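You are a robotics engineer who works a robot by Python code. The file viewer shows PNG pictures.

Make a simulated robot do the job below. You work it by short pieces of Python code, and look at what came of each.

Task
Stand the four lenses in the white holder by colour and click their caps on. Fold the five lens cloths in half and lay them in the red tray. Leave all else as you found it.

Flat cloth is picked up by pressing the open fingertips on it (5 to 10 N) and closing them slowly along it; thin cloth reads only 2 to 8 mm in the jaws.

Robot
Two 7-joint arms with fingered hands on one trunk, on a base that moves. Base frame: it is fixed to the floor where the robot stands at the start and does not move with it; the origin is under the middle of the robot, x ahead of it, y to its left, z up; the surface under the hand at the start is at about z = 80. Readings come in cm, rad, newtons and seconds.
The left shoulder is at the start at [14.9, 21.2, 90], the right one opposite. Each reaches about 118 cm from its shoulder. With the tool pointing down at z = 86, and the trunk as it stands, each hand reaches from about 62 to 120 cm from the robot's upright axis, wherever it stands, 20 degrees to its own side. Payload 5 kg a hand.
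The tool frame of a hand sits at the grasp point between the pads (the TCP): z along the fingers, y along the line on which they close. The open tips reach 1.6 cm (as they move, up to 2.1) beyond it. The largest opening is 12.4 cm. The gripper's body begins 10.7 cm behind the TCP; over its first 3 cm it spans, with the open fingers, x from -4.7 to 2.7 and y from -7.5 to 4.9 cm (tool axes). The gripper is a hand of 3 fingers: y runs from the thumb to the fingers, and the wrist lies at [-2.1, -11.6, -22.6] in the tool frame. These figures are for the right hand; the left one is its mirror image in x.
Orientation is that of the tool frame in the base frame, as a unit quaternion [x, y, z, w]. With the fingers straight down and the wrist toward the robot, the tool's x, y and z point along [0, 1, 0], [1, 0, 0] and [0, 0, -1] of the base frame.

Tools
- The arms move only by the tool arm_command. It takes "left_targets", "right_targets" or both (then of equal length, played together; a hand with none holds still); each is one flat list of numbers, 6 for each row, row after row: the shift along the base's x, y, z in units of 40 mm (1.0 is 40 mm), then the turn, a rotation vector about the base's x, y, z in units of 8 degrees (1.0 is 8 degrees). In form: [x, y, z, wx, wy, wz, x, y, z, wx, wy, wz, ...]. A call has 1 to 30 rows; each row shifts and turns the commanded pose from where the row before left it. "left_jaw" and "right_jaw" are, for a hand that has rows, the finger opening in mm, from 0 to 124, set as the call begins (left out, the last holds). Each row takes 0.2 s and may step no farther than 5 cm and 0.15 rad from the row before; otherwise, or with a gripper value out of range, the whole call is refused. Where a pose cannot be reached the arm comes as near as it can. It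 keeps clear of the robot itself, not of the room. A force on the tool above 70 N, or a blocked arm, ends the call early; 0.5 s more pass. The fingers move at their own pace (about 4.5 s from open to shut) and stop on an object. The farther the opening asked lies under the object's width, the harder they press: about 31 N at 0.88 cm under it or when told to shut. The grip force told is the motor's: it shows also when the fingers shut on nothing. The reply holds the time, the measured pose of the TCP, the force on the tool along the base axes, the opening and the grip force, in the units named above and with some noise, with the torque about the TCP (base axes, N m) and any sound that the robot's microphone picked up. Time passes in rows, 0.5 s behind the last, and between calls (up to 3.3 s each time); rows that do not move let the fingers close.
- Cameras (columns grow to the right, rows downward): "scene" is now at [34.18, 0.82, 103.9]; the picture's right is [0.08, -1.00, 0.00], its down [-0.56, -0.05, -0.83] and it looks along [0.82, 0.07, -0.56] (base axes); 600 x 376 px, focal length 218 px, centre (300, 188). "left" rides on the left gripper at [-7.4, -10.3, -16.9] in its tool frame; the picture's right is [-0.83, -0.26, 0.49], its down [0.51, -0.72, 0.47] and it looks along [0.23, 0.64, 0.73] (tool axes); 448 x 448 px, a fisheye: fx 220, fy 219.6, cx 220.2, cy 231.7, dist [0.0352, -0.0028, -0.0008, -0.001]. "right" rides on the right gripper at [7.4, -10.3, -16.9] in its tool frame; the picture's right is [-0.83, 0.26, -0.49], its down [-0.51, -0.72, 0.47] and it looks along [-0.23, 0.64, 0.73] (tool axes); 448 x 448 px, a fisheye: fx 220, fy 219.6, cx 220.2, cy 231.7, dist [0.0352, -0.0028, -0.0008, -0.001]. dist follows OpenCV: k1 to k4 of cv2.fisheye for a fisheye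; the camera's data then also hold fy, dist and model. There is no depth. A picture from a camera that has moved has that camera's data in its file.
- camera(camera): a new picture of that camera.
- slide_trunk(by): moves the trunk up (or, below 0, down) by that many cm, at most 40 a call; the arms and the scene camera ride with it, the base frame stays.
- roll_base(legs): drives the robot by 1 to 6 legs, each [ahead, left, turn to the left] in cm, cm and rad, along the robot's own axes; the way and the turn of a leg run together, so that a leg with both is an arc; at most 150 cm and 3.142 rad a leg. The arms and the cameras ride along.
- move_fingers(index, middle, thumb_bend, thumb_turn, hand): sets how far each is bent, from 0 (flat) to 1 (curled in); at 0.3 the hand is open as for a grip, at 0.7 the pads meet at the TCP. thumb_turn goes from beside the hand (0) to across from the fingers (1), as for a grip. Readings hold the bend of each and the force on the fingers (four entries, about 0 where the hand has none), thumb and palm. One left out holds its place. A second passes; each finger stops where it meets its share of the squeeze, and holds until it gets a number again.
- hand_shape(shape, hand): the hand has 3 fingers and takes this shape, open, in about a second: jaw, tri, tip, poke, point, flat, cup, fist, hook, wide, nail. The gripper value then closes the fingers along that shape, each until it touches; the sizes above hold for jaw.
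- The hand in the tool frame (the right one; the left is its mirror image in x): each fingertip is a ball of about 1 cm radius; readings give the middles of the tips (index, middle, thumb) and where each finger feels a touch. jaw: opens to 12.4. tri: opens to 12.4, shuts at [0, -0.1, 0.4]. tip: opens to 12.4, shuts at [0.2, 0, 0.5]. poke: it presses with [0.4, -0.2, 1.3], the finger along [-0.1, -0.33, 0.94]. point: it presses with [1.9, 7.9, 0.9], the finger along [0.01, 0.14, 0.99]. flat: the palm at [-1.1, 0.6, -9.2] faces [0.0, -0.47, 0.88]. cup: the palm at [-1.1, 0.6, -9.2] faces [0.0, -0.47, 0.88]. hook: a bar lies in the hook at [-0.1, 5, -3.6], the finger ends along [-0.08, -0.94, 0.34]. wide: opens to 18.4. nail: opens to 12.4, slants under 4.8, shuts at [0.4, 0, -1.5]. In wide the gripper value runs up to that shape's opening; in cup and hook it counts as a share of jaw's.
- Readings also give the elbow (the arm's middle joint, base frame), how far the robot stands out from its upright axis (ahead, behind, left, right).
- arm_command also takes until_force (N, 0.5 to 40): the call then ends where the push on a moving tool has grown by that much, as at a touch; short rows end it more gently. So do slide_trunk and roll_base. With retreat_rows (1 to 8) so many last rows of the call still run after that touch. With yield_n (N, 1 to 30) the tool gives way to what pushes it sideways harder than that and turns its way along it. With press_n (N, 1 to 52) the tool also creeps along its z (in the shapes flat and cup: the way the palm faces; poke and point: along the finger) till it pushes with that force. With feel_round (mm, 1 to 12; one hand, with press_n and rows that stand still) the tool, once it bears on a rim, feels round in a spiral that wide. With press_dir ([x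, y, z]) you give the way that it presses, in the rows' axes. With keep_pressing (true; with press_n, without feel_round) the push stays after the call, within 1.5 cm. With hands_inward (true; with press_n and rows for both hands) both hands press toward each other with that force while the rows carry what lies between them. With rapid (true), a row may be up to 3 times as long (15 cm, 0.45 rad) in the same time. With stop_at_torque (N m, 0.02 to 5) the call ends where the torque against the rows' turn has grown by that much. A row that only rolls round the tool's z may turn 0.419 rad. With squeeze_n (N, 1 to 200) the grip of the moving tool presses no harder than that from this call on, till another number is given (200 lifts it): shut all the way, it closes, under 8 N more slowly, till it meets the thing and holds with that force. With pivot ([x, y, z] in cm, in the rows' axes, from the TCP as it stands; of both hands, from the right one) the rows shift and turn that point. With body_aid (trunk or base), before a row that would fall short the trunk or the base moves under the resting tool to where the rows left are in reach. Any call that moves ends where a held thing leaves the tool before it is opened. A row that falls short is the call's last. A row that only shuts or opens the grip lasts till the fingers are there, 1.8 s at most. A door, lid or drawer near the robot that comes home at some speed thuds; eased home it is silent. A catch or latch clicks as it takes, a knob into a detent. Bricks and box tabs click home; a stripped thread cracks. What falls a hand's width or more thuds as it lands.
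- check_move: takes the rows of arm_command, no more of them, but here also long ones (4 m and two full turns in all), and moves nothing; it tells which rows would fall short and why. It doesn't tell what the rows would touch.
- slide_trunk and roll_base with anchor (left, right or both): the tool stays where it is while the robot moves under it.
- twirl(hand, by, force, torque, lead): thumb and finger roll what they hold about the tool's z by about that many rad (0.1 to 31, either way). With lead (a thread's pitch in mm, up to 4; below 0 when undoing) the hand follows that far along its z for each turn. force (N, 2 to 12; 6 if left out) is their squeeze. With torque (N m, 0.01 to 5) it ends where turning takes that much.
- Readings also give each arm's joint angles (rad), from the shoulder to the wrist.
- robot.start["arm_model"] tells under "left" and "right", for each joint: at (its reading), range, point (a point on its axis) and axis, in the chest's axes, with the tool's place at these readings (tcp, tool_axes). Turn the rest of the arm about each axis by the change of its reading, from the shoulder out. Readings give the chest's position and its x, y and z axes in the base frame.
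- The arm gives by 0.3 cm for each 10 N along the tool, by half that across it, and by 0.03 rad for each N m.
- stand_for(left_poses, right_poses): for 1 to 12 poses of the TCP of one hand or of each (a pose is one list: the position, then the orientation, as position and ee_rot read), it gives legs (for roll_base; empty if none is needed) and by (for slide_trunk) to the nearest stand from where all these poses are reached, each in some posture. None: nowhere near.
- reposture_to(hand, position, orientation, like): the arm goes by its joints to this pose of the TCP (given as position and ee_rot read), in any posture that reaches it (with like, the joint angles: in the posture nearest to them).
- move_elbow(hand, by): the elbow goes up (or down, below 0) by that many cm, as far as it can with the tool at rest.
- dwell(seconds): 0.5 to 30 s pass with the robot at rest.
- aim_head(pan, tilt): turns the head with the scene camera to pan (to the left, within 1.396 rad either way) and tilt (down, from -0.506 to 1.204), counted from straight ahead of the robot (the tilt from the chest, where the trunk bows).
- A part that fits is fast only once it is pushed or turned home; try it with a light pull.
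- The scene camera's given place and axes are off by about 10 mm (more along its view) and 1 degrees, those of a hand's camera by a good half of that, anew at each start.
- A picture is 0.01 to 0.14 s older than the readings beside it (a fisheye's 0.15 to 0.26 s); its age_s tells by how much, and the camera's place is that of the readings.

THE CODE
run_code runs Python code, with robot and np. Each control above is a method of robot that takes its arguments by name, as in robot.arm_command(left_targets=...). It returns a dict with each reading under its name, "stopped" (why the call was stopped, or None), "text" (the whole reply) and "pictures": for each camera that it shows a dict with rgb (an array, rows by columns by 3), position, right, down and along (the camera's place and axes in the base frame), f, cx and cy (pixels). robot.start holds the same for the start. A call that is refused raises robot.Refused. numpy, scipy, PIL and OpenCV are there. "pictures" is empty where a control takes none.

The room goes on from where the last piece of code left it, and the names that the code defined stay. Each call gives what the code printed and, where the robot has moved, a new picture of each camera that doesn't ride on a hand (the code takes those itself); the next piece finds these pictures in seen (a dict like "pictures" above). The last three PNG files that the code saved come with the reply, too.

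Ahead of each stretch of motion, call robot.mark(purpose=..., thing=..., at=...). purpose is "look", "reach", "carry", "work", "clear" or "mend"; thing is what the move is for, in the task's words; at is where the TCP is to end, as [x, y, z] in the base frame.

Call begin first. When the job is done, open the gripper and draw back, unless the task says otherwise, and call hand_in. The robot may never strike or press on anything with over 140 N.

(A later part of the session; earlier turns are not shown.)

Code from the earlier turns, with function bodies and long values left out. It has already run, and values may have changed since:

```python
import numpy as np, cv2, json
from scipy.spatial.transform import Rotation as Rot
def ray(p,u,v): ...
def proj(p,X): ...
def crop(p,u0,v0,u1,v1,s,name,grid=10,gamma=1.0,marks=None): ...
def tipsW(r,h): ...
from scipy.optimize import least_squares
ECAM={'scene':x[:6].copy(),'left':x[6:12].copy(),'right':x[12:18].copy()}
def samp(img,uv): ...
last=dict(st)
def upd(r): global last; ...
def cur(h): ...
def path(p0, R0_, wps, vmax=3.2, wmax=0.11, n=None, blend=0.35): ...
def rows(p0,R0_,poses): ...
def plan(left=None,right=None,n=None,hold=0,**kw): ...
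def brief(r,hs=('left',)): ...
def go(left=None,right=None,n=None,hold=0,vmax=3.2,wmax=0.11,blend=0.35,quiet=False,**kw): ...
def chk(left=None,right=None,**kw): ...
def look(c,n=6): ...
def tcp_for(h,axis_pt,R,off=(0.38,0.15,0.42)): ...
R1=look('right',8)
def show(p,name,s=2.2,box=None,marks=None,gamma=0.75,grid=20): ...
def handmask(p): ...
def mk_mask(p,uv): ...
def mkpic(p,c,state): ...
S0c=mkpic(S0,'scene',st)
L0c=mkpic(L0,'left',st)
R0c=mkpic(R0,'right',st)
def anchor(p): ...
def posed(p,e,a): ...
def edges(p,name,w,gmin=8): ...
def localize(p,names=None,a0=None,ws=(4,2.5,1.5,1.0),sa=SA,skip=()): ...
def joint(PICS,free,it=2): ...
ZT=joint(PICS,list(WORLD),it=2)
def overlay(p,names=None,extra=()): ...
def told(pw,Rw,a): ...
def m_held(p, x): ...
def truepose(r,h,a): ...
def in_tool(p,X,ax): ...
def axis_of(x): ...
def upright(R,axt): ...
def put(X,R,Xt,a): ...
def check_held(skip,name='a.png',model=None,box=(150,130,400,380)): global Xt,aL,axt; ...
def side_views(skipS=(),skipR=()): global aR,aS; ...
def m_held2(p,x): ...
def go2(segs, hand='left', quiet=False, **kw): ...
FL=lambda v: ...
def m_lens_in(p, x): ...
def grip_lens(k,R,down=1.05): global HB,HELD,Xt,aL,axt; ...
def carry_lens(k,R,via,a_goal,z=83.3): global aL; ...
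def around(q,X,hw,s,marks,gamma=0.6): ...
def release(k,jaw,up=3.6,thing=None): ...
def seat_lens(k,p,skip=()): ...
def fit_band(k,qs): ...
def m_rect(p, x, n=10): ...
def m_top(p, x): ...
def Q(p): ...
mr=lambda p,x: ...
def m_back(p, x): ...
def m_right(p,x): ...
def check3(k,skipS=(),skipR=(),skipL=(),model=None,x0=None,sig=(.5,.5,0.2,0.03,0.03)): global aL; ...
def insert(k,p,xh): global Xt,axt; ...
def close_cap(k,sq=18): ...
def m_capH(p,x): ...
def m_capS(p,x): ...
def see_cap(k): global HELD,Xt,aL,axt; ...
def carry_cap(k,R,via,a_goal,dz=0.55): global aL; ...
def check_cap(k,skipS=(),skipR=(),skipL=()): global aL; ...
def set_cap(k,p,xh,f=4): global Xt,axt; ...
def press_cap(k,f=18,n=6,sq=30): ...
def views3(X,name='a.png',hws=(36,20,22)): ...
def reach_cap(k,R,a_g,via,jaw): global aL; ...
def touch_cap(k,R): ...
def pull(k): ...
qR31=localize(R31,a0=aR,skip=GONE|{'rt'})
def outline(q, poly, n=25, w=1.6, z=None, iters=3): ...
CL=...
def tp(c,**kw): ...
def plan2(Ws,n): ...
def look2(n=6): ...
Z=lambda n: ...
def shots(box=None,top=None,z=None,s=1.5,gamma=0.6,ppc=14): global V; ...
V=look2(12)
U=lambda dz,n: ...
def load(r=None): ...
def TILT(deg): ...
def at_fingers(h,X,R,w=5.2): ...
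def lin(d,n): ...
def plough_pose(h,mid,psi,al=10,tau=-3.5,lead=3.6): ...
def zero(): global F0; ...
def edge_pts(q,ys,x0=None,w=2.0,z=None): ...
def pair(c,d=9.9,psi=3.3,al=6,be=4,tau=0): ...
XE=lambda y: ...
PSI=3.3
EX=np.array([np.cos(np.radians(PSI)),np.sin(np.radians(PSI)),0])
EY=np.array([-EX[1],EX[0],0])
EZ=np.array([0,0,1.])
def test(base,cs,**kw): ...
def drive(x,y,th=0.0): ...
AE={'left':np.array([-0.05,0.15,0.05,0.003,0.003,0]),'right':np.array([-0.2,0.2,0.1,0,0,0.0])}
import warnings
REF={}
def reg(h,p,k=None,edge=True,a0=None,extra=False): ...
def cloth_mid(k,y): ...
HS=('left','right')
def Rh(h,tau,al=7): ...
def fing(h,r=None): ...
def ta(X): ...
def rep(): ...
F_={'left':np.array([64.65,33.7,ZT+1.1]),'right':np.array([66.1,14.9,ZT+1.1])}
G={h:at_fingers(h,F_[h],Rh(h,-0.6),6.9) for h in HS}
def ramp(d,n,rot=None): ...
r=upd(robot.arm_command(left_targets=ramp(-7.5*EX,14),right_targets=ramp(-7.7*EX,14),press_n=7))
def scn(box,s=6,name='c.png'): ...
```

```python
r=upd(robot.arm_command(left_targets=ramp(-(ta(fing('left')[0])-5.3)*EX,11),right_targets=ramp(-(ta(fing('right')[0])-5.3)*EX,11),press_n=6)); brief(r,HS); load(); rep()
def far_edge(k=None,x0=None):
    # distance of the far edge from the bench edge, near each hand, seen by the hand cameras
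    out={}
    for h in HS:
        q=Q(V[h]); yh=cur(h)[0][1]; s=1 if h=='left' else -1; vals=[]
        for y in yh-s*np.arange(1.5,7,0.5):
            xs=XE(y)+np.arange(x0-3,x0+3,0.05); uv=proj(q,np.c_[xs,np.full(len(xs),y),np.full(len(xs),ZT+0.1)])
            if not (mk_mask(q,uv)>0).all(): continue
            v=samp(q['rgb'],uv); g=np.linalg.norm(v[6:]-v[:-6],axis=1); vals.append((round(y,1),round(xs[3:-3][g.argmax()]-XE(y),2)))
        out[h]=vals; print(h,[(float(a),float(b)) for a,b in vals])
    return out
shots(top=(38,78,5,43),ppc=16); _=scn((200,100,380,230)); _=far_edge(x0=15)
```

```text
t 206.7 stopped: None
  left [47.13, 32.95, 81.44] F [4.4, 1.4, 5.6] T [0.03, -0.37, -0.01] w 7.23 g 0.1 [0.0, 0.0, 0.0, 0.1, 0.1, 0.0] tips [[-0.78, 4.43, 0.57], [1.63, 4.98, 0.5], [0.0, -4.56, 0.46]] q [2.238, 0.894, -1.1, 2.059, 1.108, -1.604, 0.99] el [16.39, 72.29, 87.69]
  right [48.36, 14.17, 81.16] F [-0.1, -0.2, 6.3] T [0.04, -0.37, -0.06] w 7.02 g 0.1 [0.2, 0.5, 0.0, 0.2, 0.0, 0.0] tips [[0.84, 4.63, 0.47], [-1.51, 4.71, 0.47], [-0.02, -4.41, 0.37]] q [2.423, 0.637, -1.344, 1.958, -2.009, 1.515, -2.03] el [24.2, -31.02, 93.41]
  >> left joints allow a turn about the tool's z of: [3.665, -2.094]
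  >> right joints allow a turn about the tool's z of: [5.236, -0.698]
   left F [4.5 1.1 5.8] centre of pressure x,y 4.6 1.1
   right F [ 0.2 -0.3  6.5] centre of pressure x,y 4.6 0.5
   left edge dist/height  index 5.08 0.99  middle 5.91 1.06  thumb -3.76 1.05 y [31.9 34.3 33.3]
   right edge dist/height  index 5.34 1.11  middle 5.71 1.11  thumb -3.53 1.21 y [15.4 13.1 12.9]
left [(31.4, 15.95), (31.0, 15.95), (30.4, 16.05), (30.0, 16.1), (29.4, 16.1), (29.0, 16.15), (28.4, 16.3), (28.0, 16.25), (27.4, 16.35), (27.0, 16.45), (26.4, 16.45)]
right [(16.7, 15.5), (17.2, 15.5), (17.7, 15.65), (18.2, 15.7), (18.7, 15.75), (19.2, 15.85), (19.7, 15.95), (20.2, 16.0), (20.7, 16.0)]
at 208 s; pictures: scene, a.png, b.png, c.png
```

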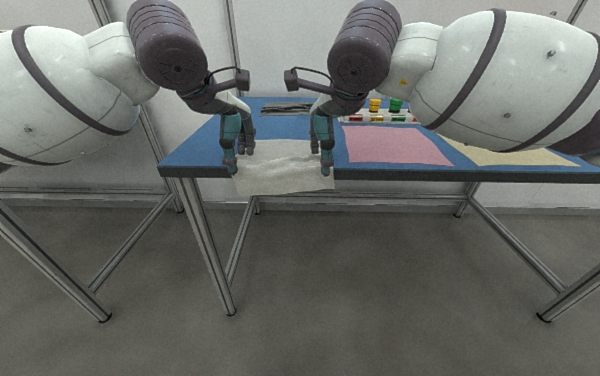

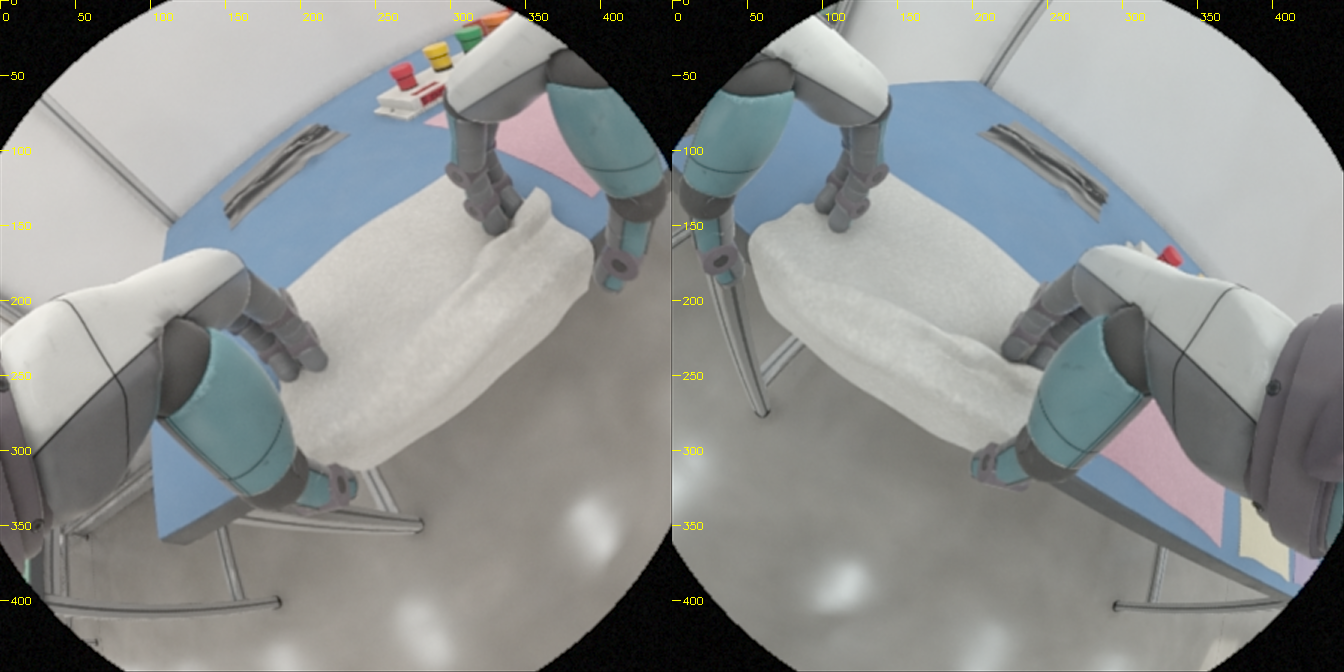

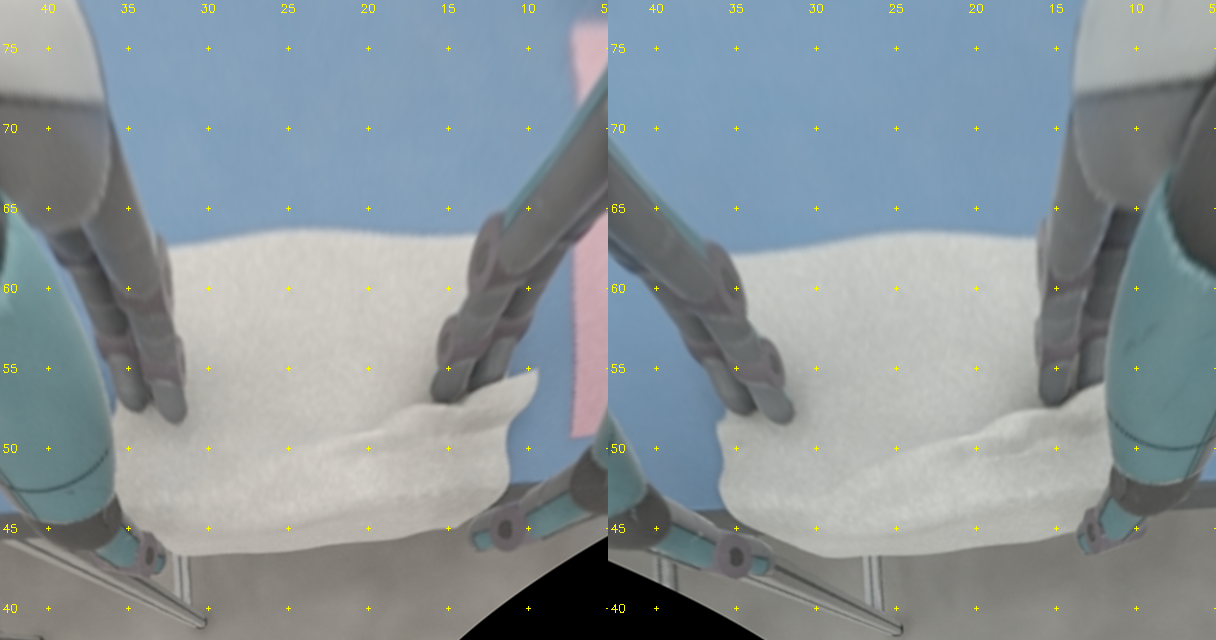

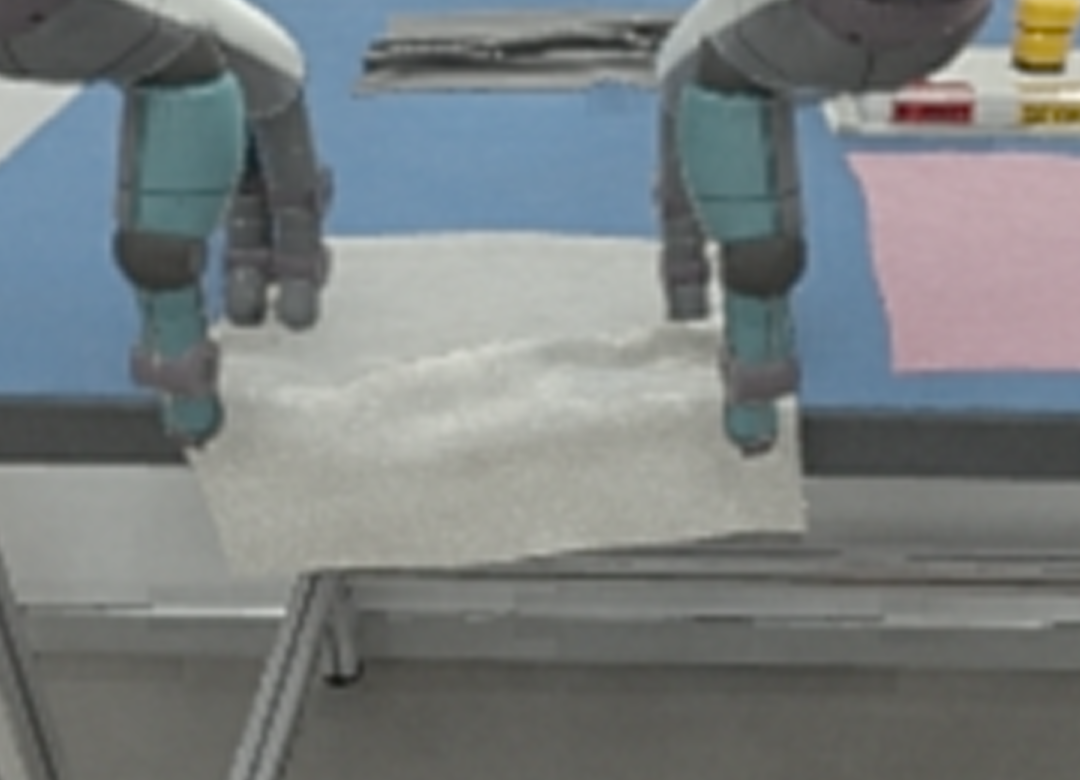

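```python
r=upd(robot.arm_command(left_targets=Z(3)+ramp(-1.6*EX,4),right_targets=Z(3)+ramp(-1.9*EX,4),press_n=5,left_jaw=31,right_jaw=31)); brief(r,HS); load(); rep()
shots(top=(38,78,5,43),ppc=16); _=scn((200,100,380,230))
```

```text
t 212.7 stopped: None
  left [45.42, 32.82, 81.52] F [1.2, -0.1, 4.5] T [-0.14, -0.19, -0.03] w 2.91 g 0.1 [0.1, 0.0, 0.0, 0.0, 0.1, 0.1] tips [[-0.78, 2.52, 0.5], [1.43, 1.96, 0.47], [-0.04, -2.62, 0.33]] q [2.234, 0.906, -1.087, 2.1, 1.126, -1.621, 1.012] el [15.88, 72.71, 87.7]
  right [46.48, 14.14, 81.31] F [1.4, 0.8, 2.6] T [0.08, -0.19, 0.03] w 3.2 g 0.1 [0.0, 0.0, 0.0, 0.0, 0.1, 0.0] tips [[0.94, 2.59, 0.49], [-1.57, 2.47, 0.49], [-0.05, -2.69, 0.3]] q [2.426, 0.649, -1.337, 2.002, -1.995, 1.536, -2.005] el [23.89, -31.5, 93.5]
  >> left joints allow a turn about the tool's z of: [3.84, -2.094]
  >> right joints allow a turn about the tool's z of: [5.236, -0.698]
   left F [ 1.3 -0.4  4.7] centre of pressure x,y 2.8 -1.8
   right F [1.7 0.7 2.8] centre of pressure x,y 3.4 2.2
   left edge dist/height  index 1.46 1.11  middle 1.17 1.14  thumb -3.55 1.29 y [31.9 34.1 33. ]
   right edge dist/height  index 1.42 1.23  middle 1.61 1.23  thumb -3.69 1.44 y [15.1 12.6 13.2]
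at 214 s; pictures: scene, a.png, b.png, c.png
```

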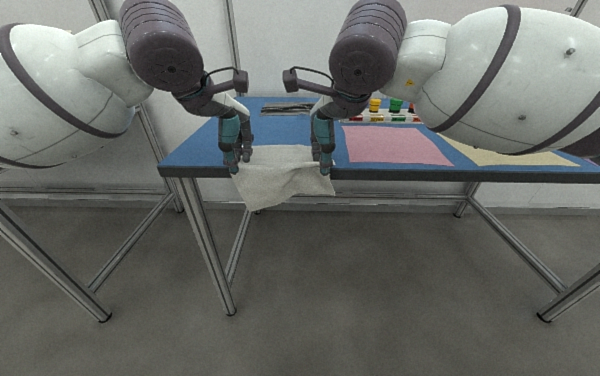

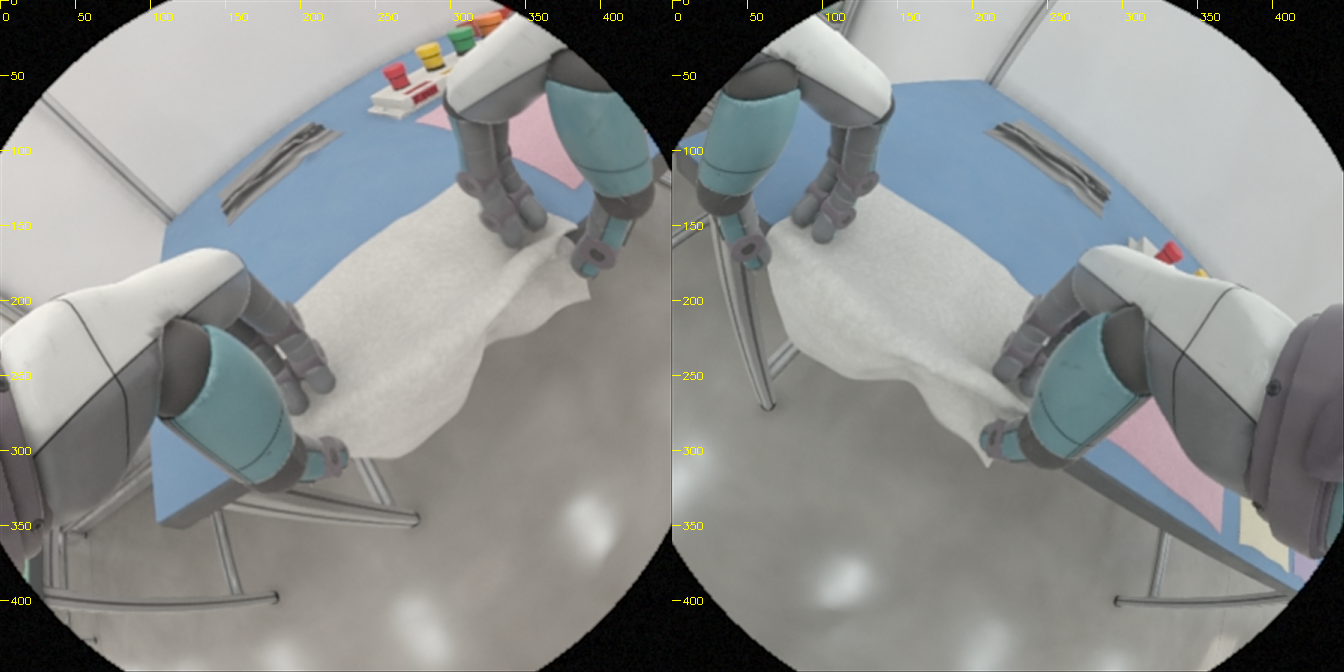

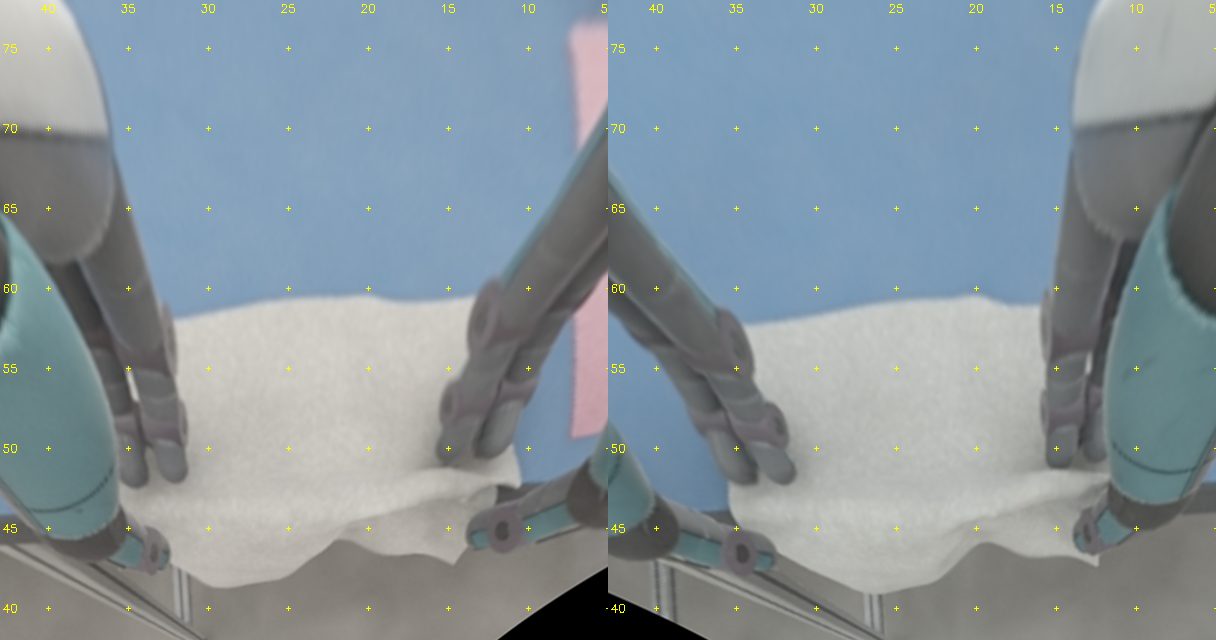

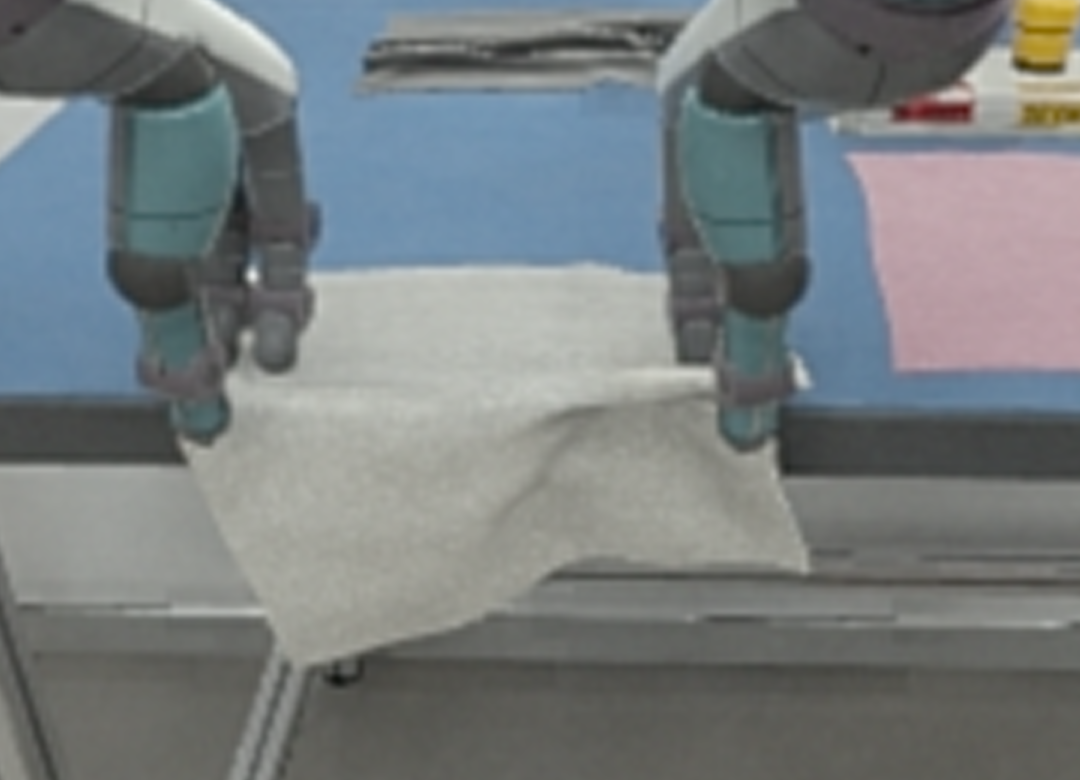

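```python
from PIL import Image
S=look('scene')
print(type(S))
L_=look('left'); R_=look('right')
def rgb(p): return p['rgb'] if isinstance(p,dict) else p
Image.fromarray(np.asarray(rgb(S)).astype(np.uint8)).resize((1500,940),Image.LANCZOS).save('c.png')
im=np.hstack([np.asarray(rgb(L_)),np.asarray(rgb(R_))]).astype(np.uint8)
Image.fromarray(im).resize((1792,896),Image.LANCZOS).save('a.png')
rep()
```

```text
<class 'dict'>
   left edge dist/height  index 1.46 1.11  middle 1.17 1.14  thumb -3.55 1.29 y [31.9 34.1 33. ]
   right edge dist/height  index 1.42 1.23  middle 1.61 1.23  thumb -3.69 1.44 y [15.1 12.6 13.2]
at 214 s; pictures: c.png, a.png
```

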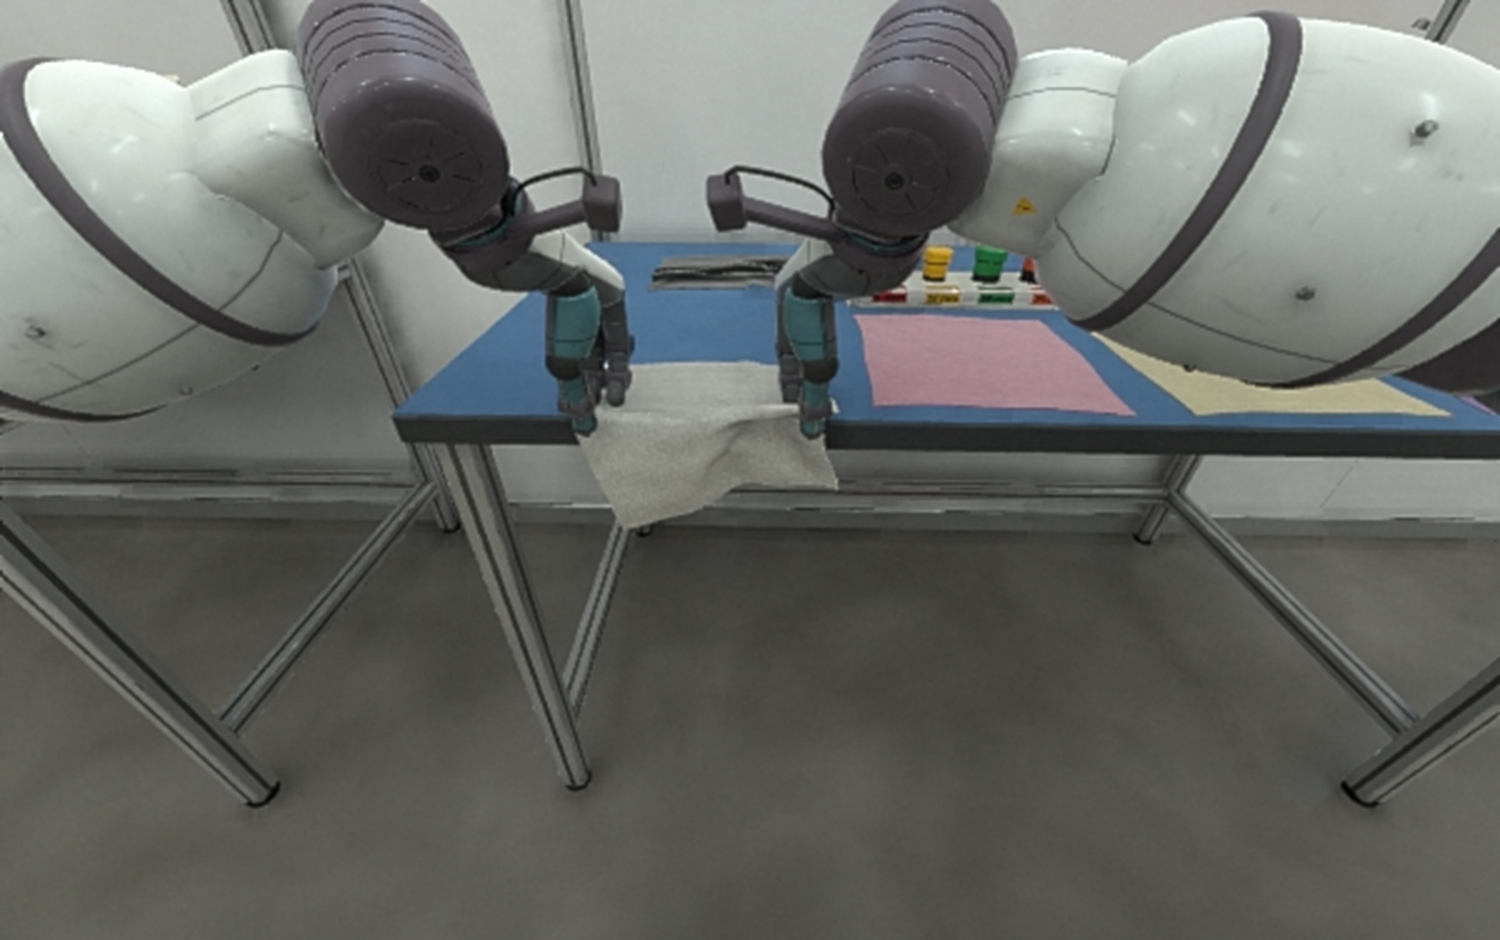

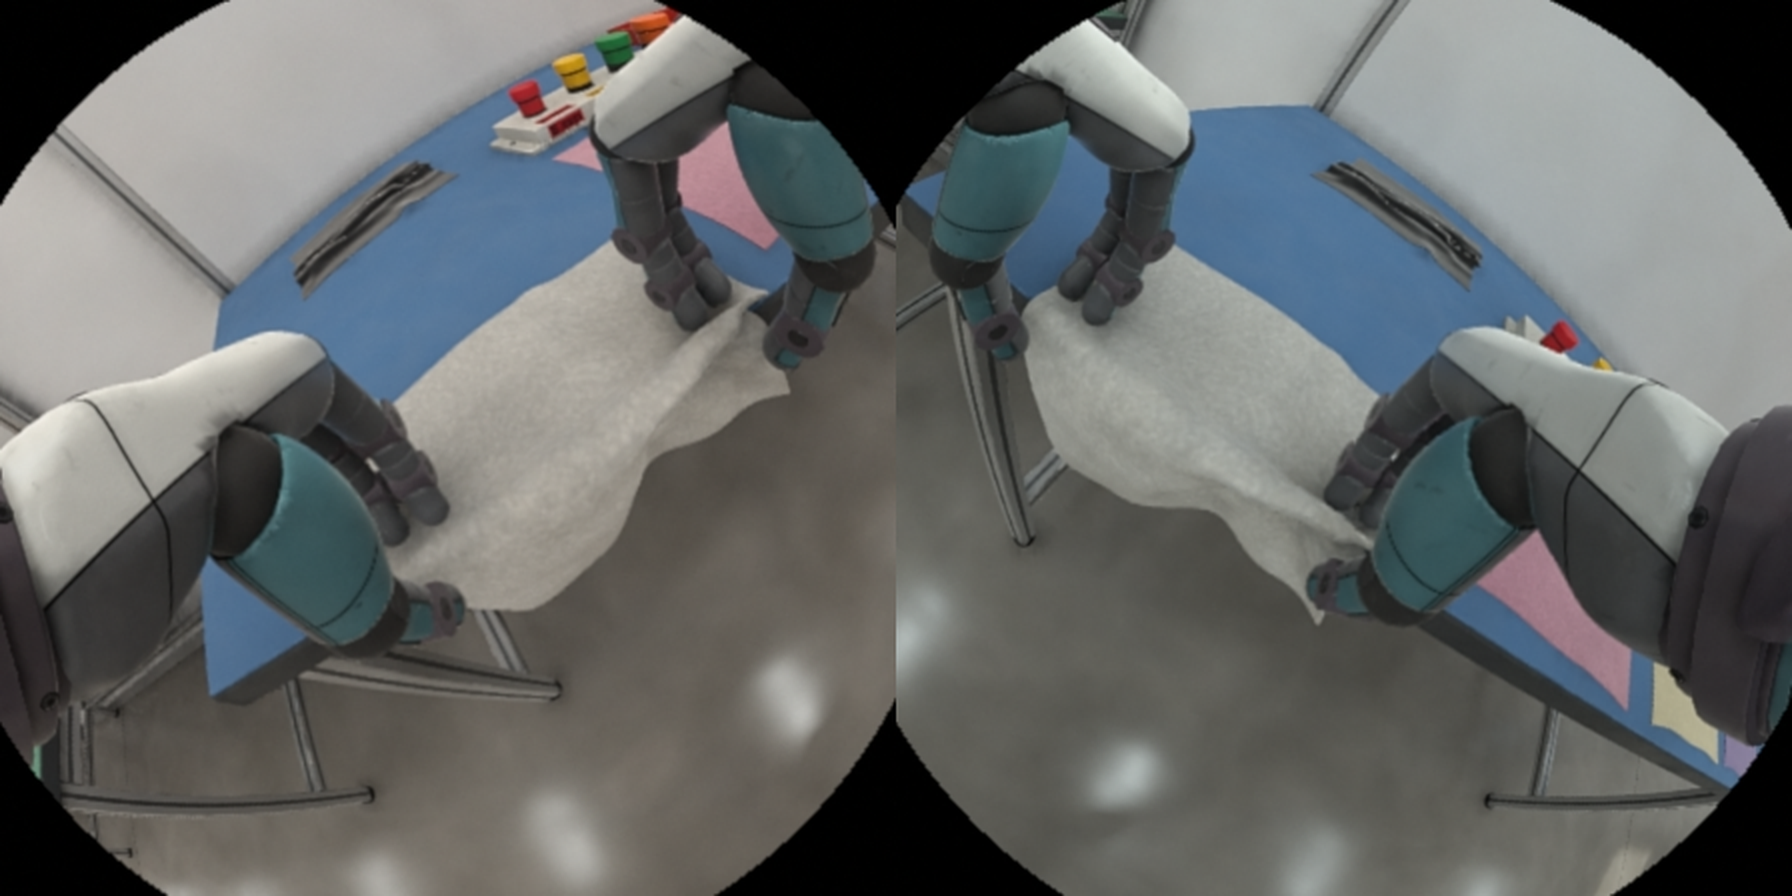

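```python
L_=look('left',10); R_=look('right',10); S=look('scene',10)
def zoom(p,box,s,g=0.8):
    a=np.asarray(p['rgb']).astype(float)[box[1]:box[3],box[0]:box[2]]
    a=(np.clip(a/255,0,1)**g*255).astype(np.uint8)
    return Image.fromarray(a).resize((a.shape[1]*s,a.shape[0]*s),Image.BICUBIC)
zoom(L_,(290,100,430,240),7).save('a.png')
zoom(R_,(150,210,290,350),7).save('b.png')
zoom(S,(215,130,355,220),9).save('c.png')
```

```text
at 214 s; pictures: a.png, b.png, c.png
```

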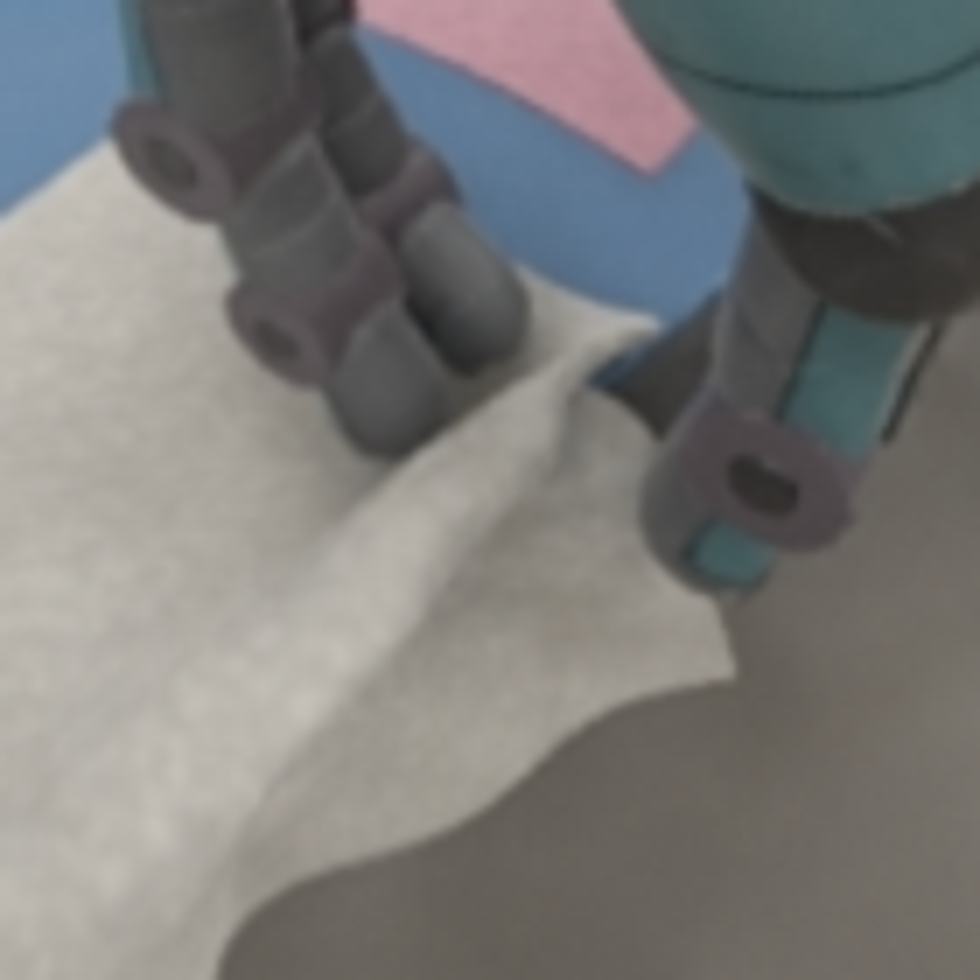

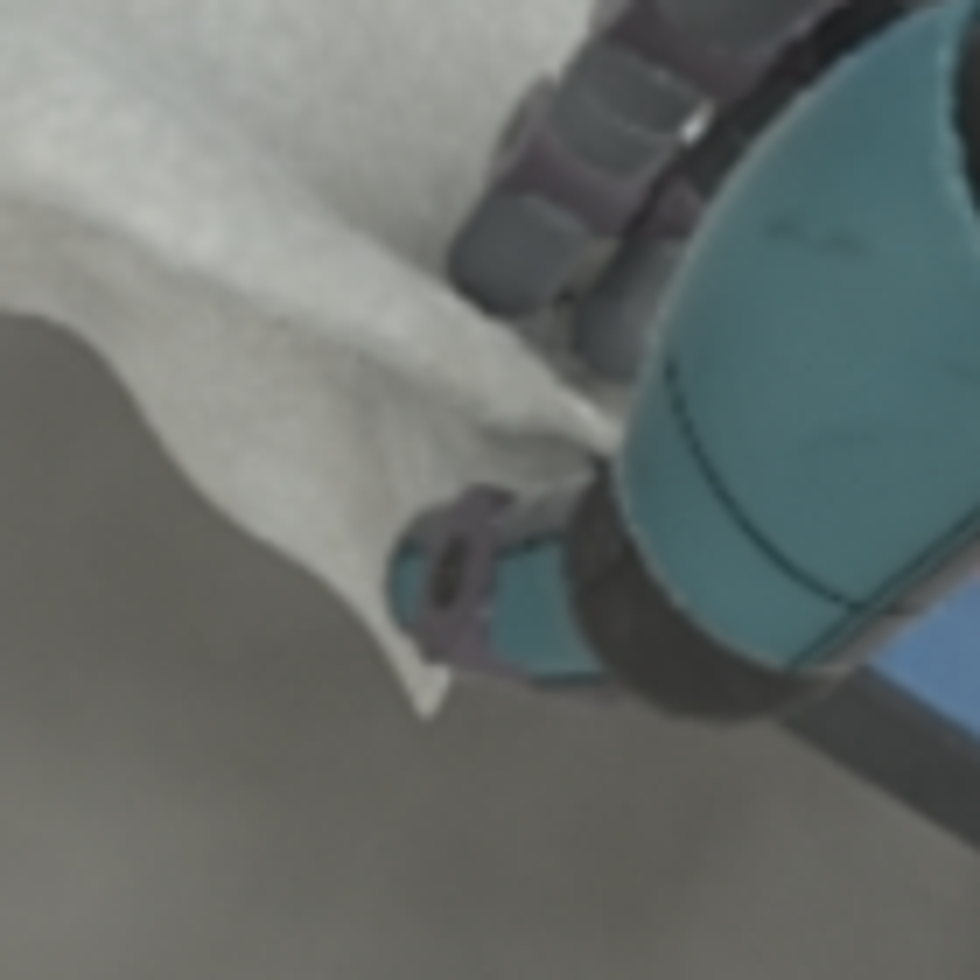

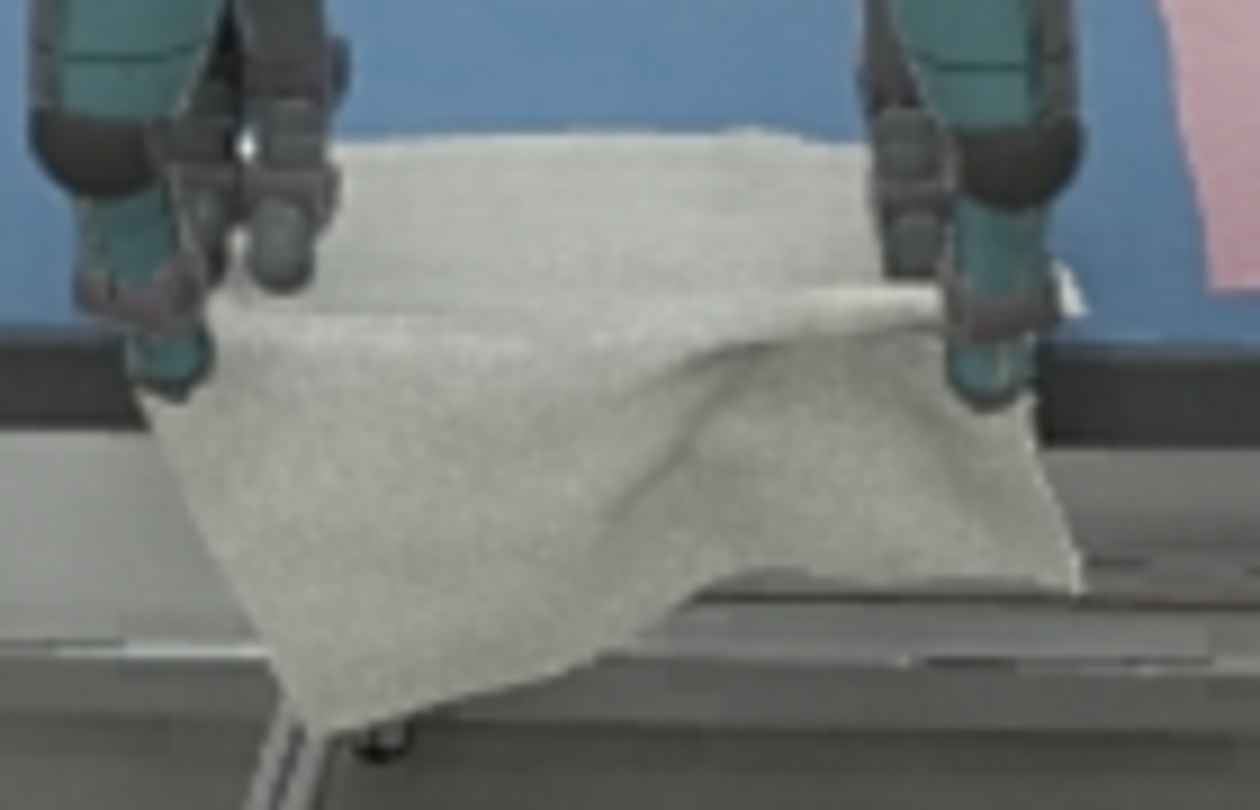

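```python
def lean_rows(h,da,tau1,n,dz=0,tau0=None):
    p,R=cur(h); o=np.array(last[h+'_fingertips'])[:2].mean(0)
    X0=p+R.apply(o); R1=Rh(h,tau1); rv=(R1*R.inv()).as_rotvec()
    w=np.ones(n); w[0]=0.5; w[-1]=0.6; s=np.cumsum(w)/w.sum()
    ps=[]
    for t in s:
        Rt=Rot.from_rotvec(rv*t)*R
        ps.append((X0+t*(da*EX+dz*EZ)-Rt.apply(o),Rt))
    return rows(p,R,ps)
a={h+'_targets':lean_rows(h,3.1-ta(fing(h)[0]),30,9) for h in HS}
print(robot.check_move(**a)['text'])
print(EX,EY,EZ,[fing(h) for h in HS])
```

```text
every row is in reach
left fingertips at the last pose, as now bent (base frame): [[49.5, 31.8, 80.8], [49.8, 34.2, 80.9], [45.2, 33.1, 78.5]]
right fingertips at the last pose, as now bent (base frame): [[50.3, 15.4, 80.4], [50.9, 13.0, 80.7], [46.1, 13.7, 78.2]]
[0.998 0.058 0.   ] [-0.058  0.998  0.   ] [0. 0. 1.] [(array([47.96 , 33.025, 81.174]), array([43.087, 32.978, 81.337])), (array([49.271, 13.839, 81.277]), array([44.09 , 13.158, 81.488]))]
at 214 s; pictures: scene
```

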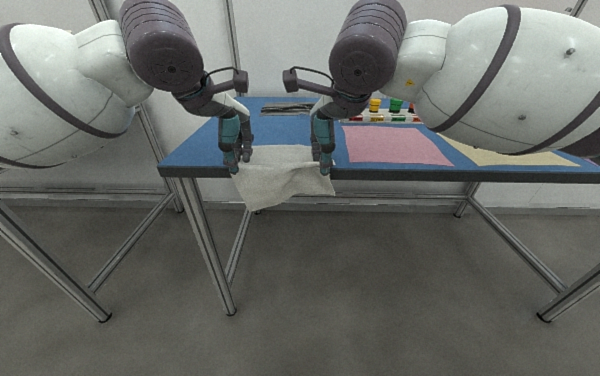

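```python
robot.mark(purpose='work',thing='white lens cloth',at=[47.7,23.3,80.2])
a={h+'_targets':lean_rows(h,{'left':2.95,'right':3.1}[h]-ta(fing(h)[0]),30,9) for h in HS}
r=upd(robot.arm_command(**a,press_n=5,press_dir=[0,0,-1])); brief(r,HS); rep(); load()
shots(); scn((200,120,370,230),7)
```

```text
t 216.4 stopped: None
  left [47.04, 32.89, 80.16] F [-1.7, -0.2, 1.4] T [-0.02, 0.08, 0.0] w 3.22 g 0.0 [0.1, 0.0, 0.1, 0.0, 0.0, 0.0] tips [[-0.88, 2.47, 0.44], [1.56, 2.56, 0.45], [0.02, -2.74, 0.4]] q [2.077, 1.002, -1.136, 2.346, 0.496, -1.431, 1.164] el [11.79, 75.49, 83.49]
  right [48.04, 14.16, 79.85] F [-2.1, 0.4, 2.0] T [-0.01, -0.07, -0.05] w 3.28 g 0.0 [0.0, 0.1, 0.0, 0.0, 0.0, 0.1] tips [[0.76, 2.54, 0.54], [-1.57, 2.62, 0.59], [-0.05, -2.69, 0.3]] q [2.328, 0.724, -1.442, 2.253, -2.665, 1.447, -1.796] el [22.01, -34.31, 89.31]
  >> left joints allow a turn about the tool's z of: [4.363, -0.698]
  >> right joints allow a turn about the tool's z of: [5.061, -1.047]
   left edge dist/height  index 2.94 1.02  middle 3.26 1.22  thumb -1.50 -1.43 y [31.9 34.3 33.1]
   right edge dist/height  index 2.91 1.00  middle 3.25 1.13  thumb -1.64 -1.31 y [14.9 12.6 13.2]
   left F [-1.6 -0.5  1.6] centre of pressure x,y -6.1 2.3
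   right F [-1.8  0.3  2.2] centre of pressure x,y 1.1 -1.1
at 218 s; pictures: scene, a.png, c.png
```

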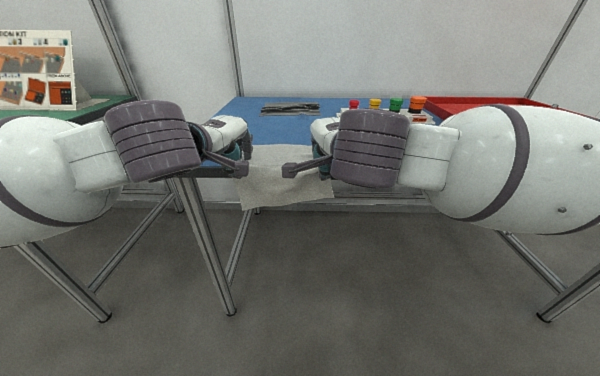

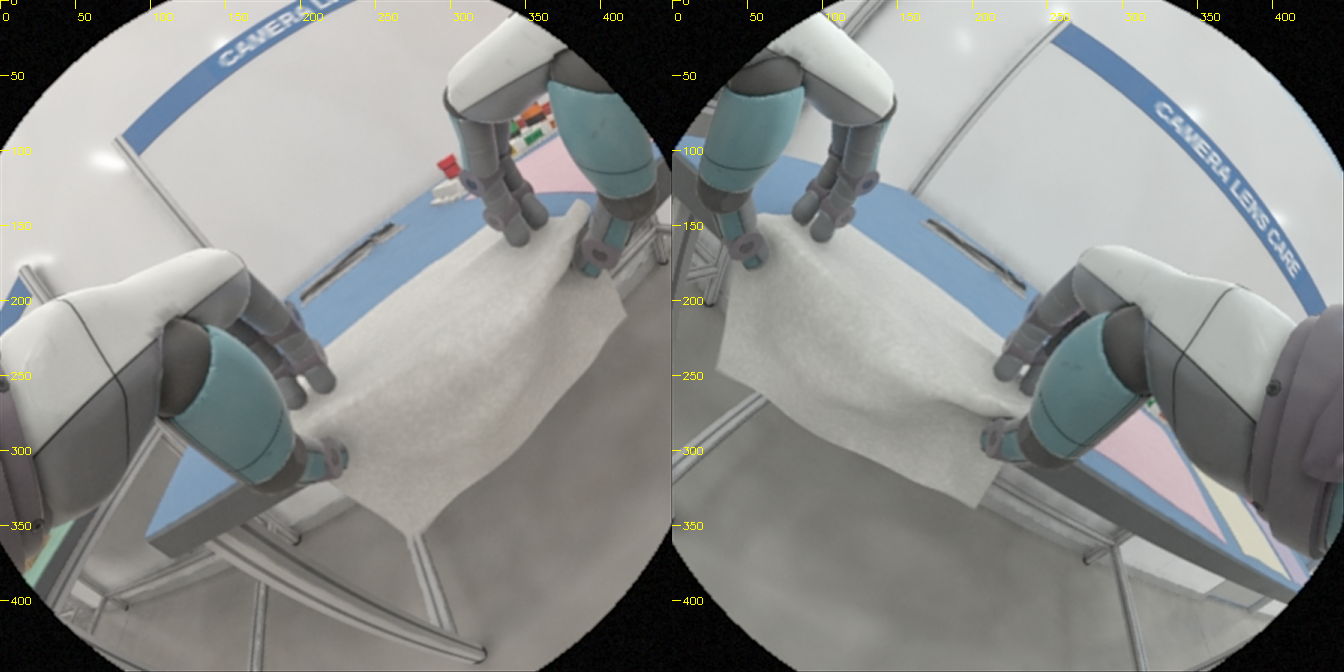

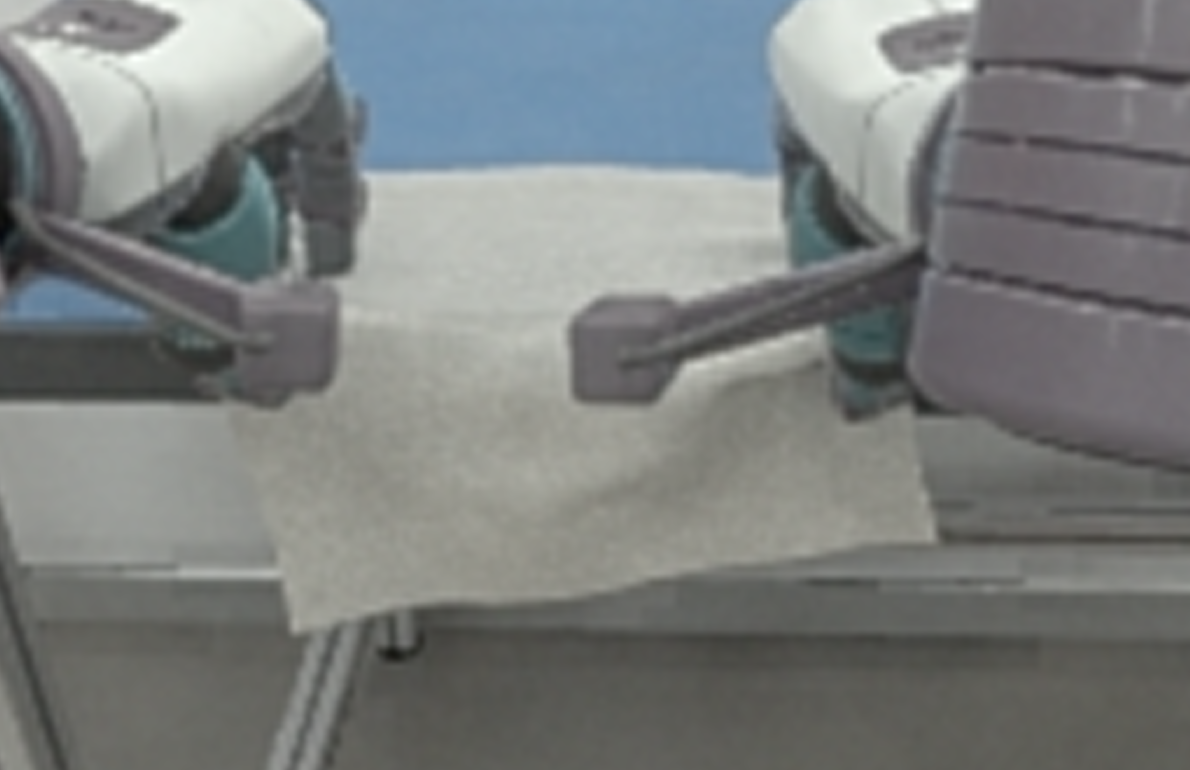

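```python
r=upd(robot.arm_command(left_targets=Z(2)+ramp(-1.15*EX+0.7*EZ,8)+Z(2),left_jaw=0,squeeze_n=12)); brief(r,HS); rep(); load()
V=look2(8)
zoom(V['right'],(10,90,160,260),6).save('a.png'); zoom(V['left'],(140,200,290,370),6).save('b.png')
```

```text
t 221.3 stopped: None
  left [45.86, 32.86, 80.89] F [-1.2, 0.0, 2.4] T [-0.08, 0.02, 0.03] w 0.55 g 12.0 [0.2, 0.1, 0.1, 0.0, 0.0, 0.0] tips [[-0.82, 0.82, 0.43], [1.59, 0.79, 0.3], [-0.08, -1.18, 0.25]] q [2.082, 1.007, -1.122, 2.372, 0.511, -1.456, 1.168] el [11.58, 75.71, 83.68]
  right [48.01, 14.16, 79.89] F [-3.5, -0.7, 4.3] T [-0.04, -0.17, -0.04] w 3.17 g 0.0 [0.1, 0.1, 0.1, 0.0, 0.0, 0.1] tips [[0.76, 2.54, 0.54], [-1.56, 2.42, 0.56], [-0.01, -2.62, 0.27]] q [2.328, 0.723, -1.442, 2.255, -2.669, 1.449, -1.796] el [22.01, -34.31, 89.31]
  >> left joints allow a turn about the tool's z of: [4.363, -0.698]
   left edge dist/height  index 0.33 0.96  middle 0.48 1.21  thumb -1.41 0.18 y [32.  34.4 32.9]
   right edge dist/height  index 2.87 1.05  middle 3.02 1.11  thumb -1.62 -1.22 y [14.9 12.6 13.3]
   left F [-1.1 -0.3  2.6] centre of pressure x,y -1.7 -1.0
   right F [-3.2 -0.8  4.5] centre of pressure x,y 3.2 -0.9
at 222 s; pictures: scene, a.png, b.png
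```

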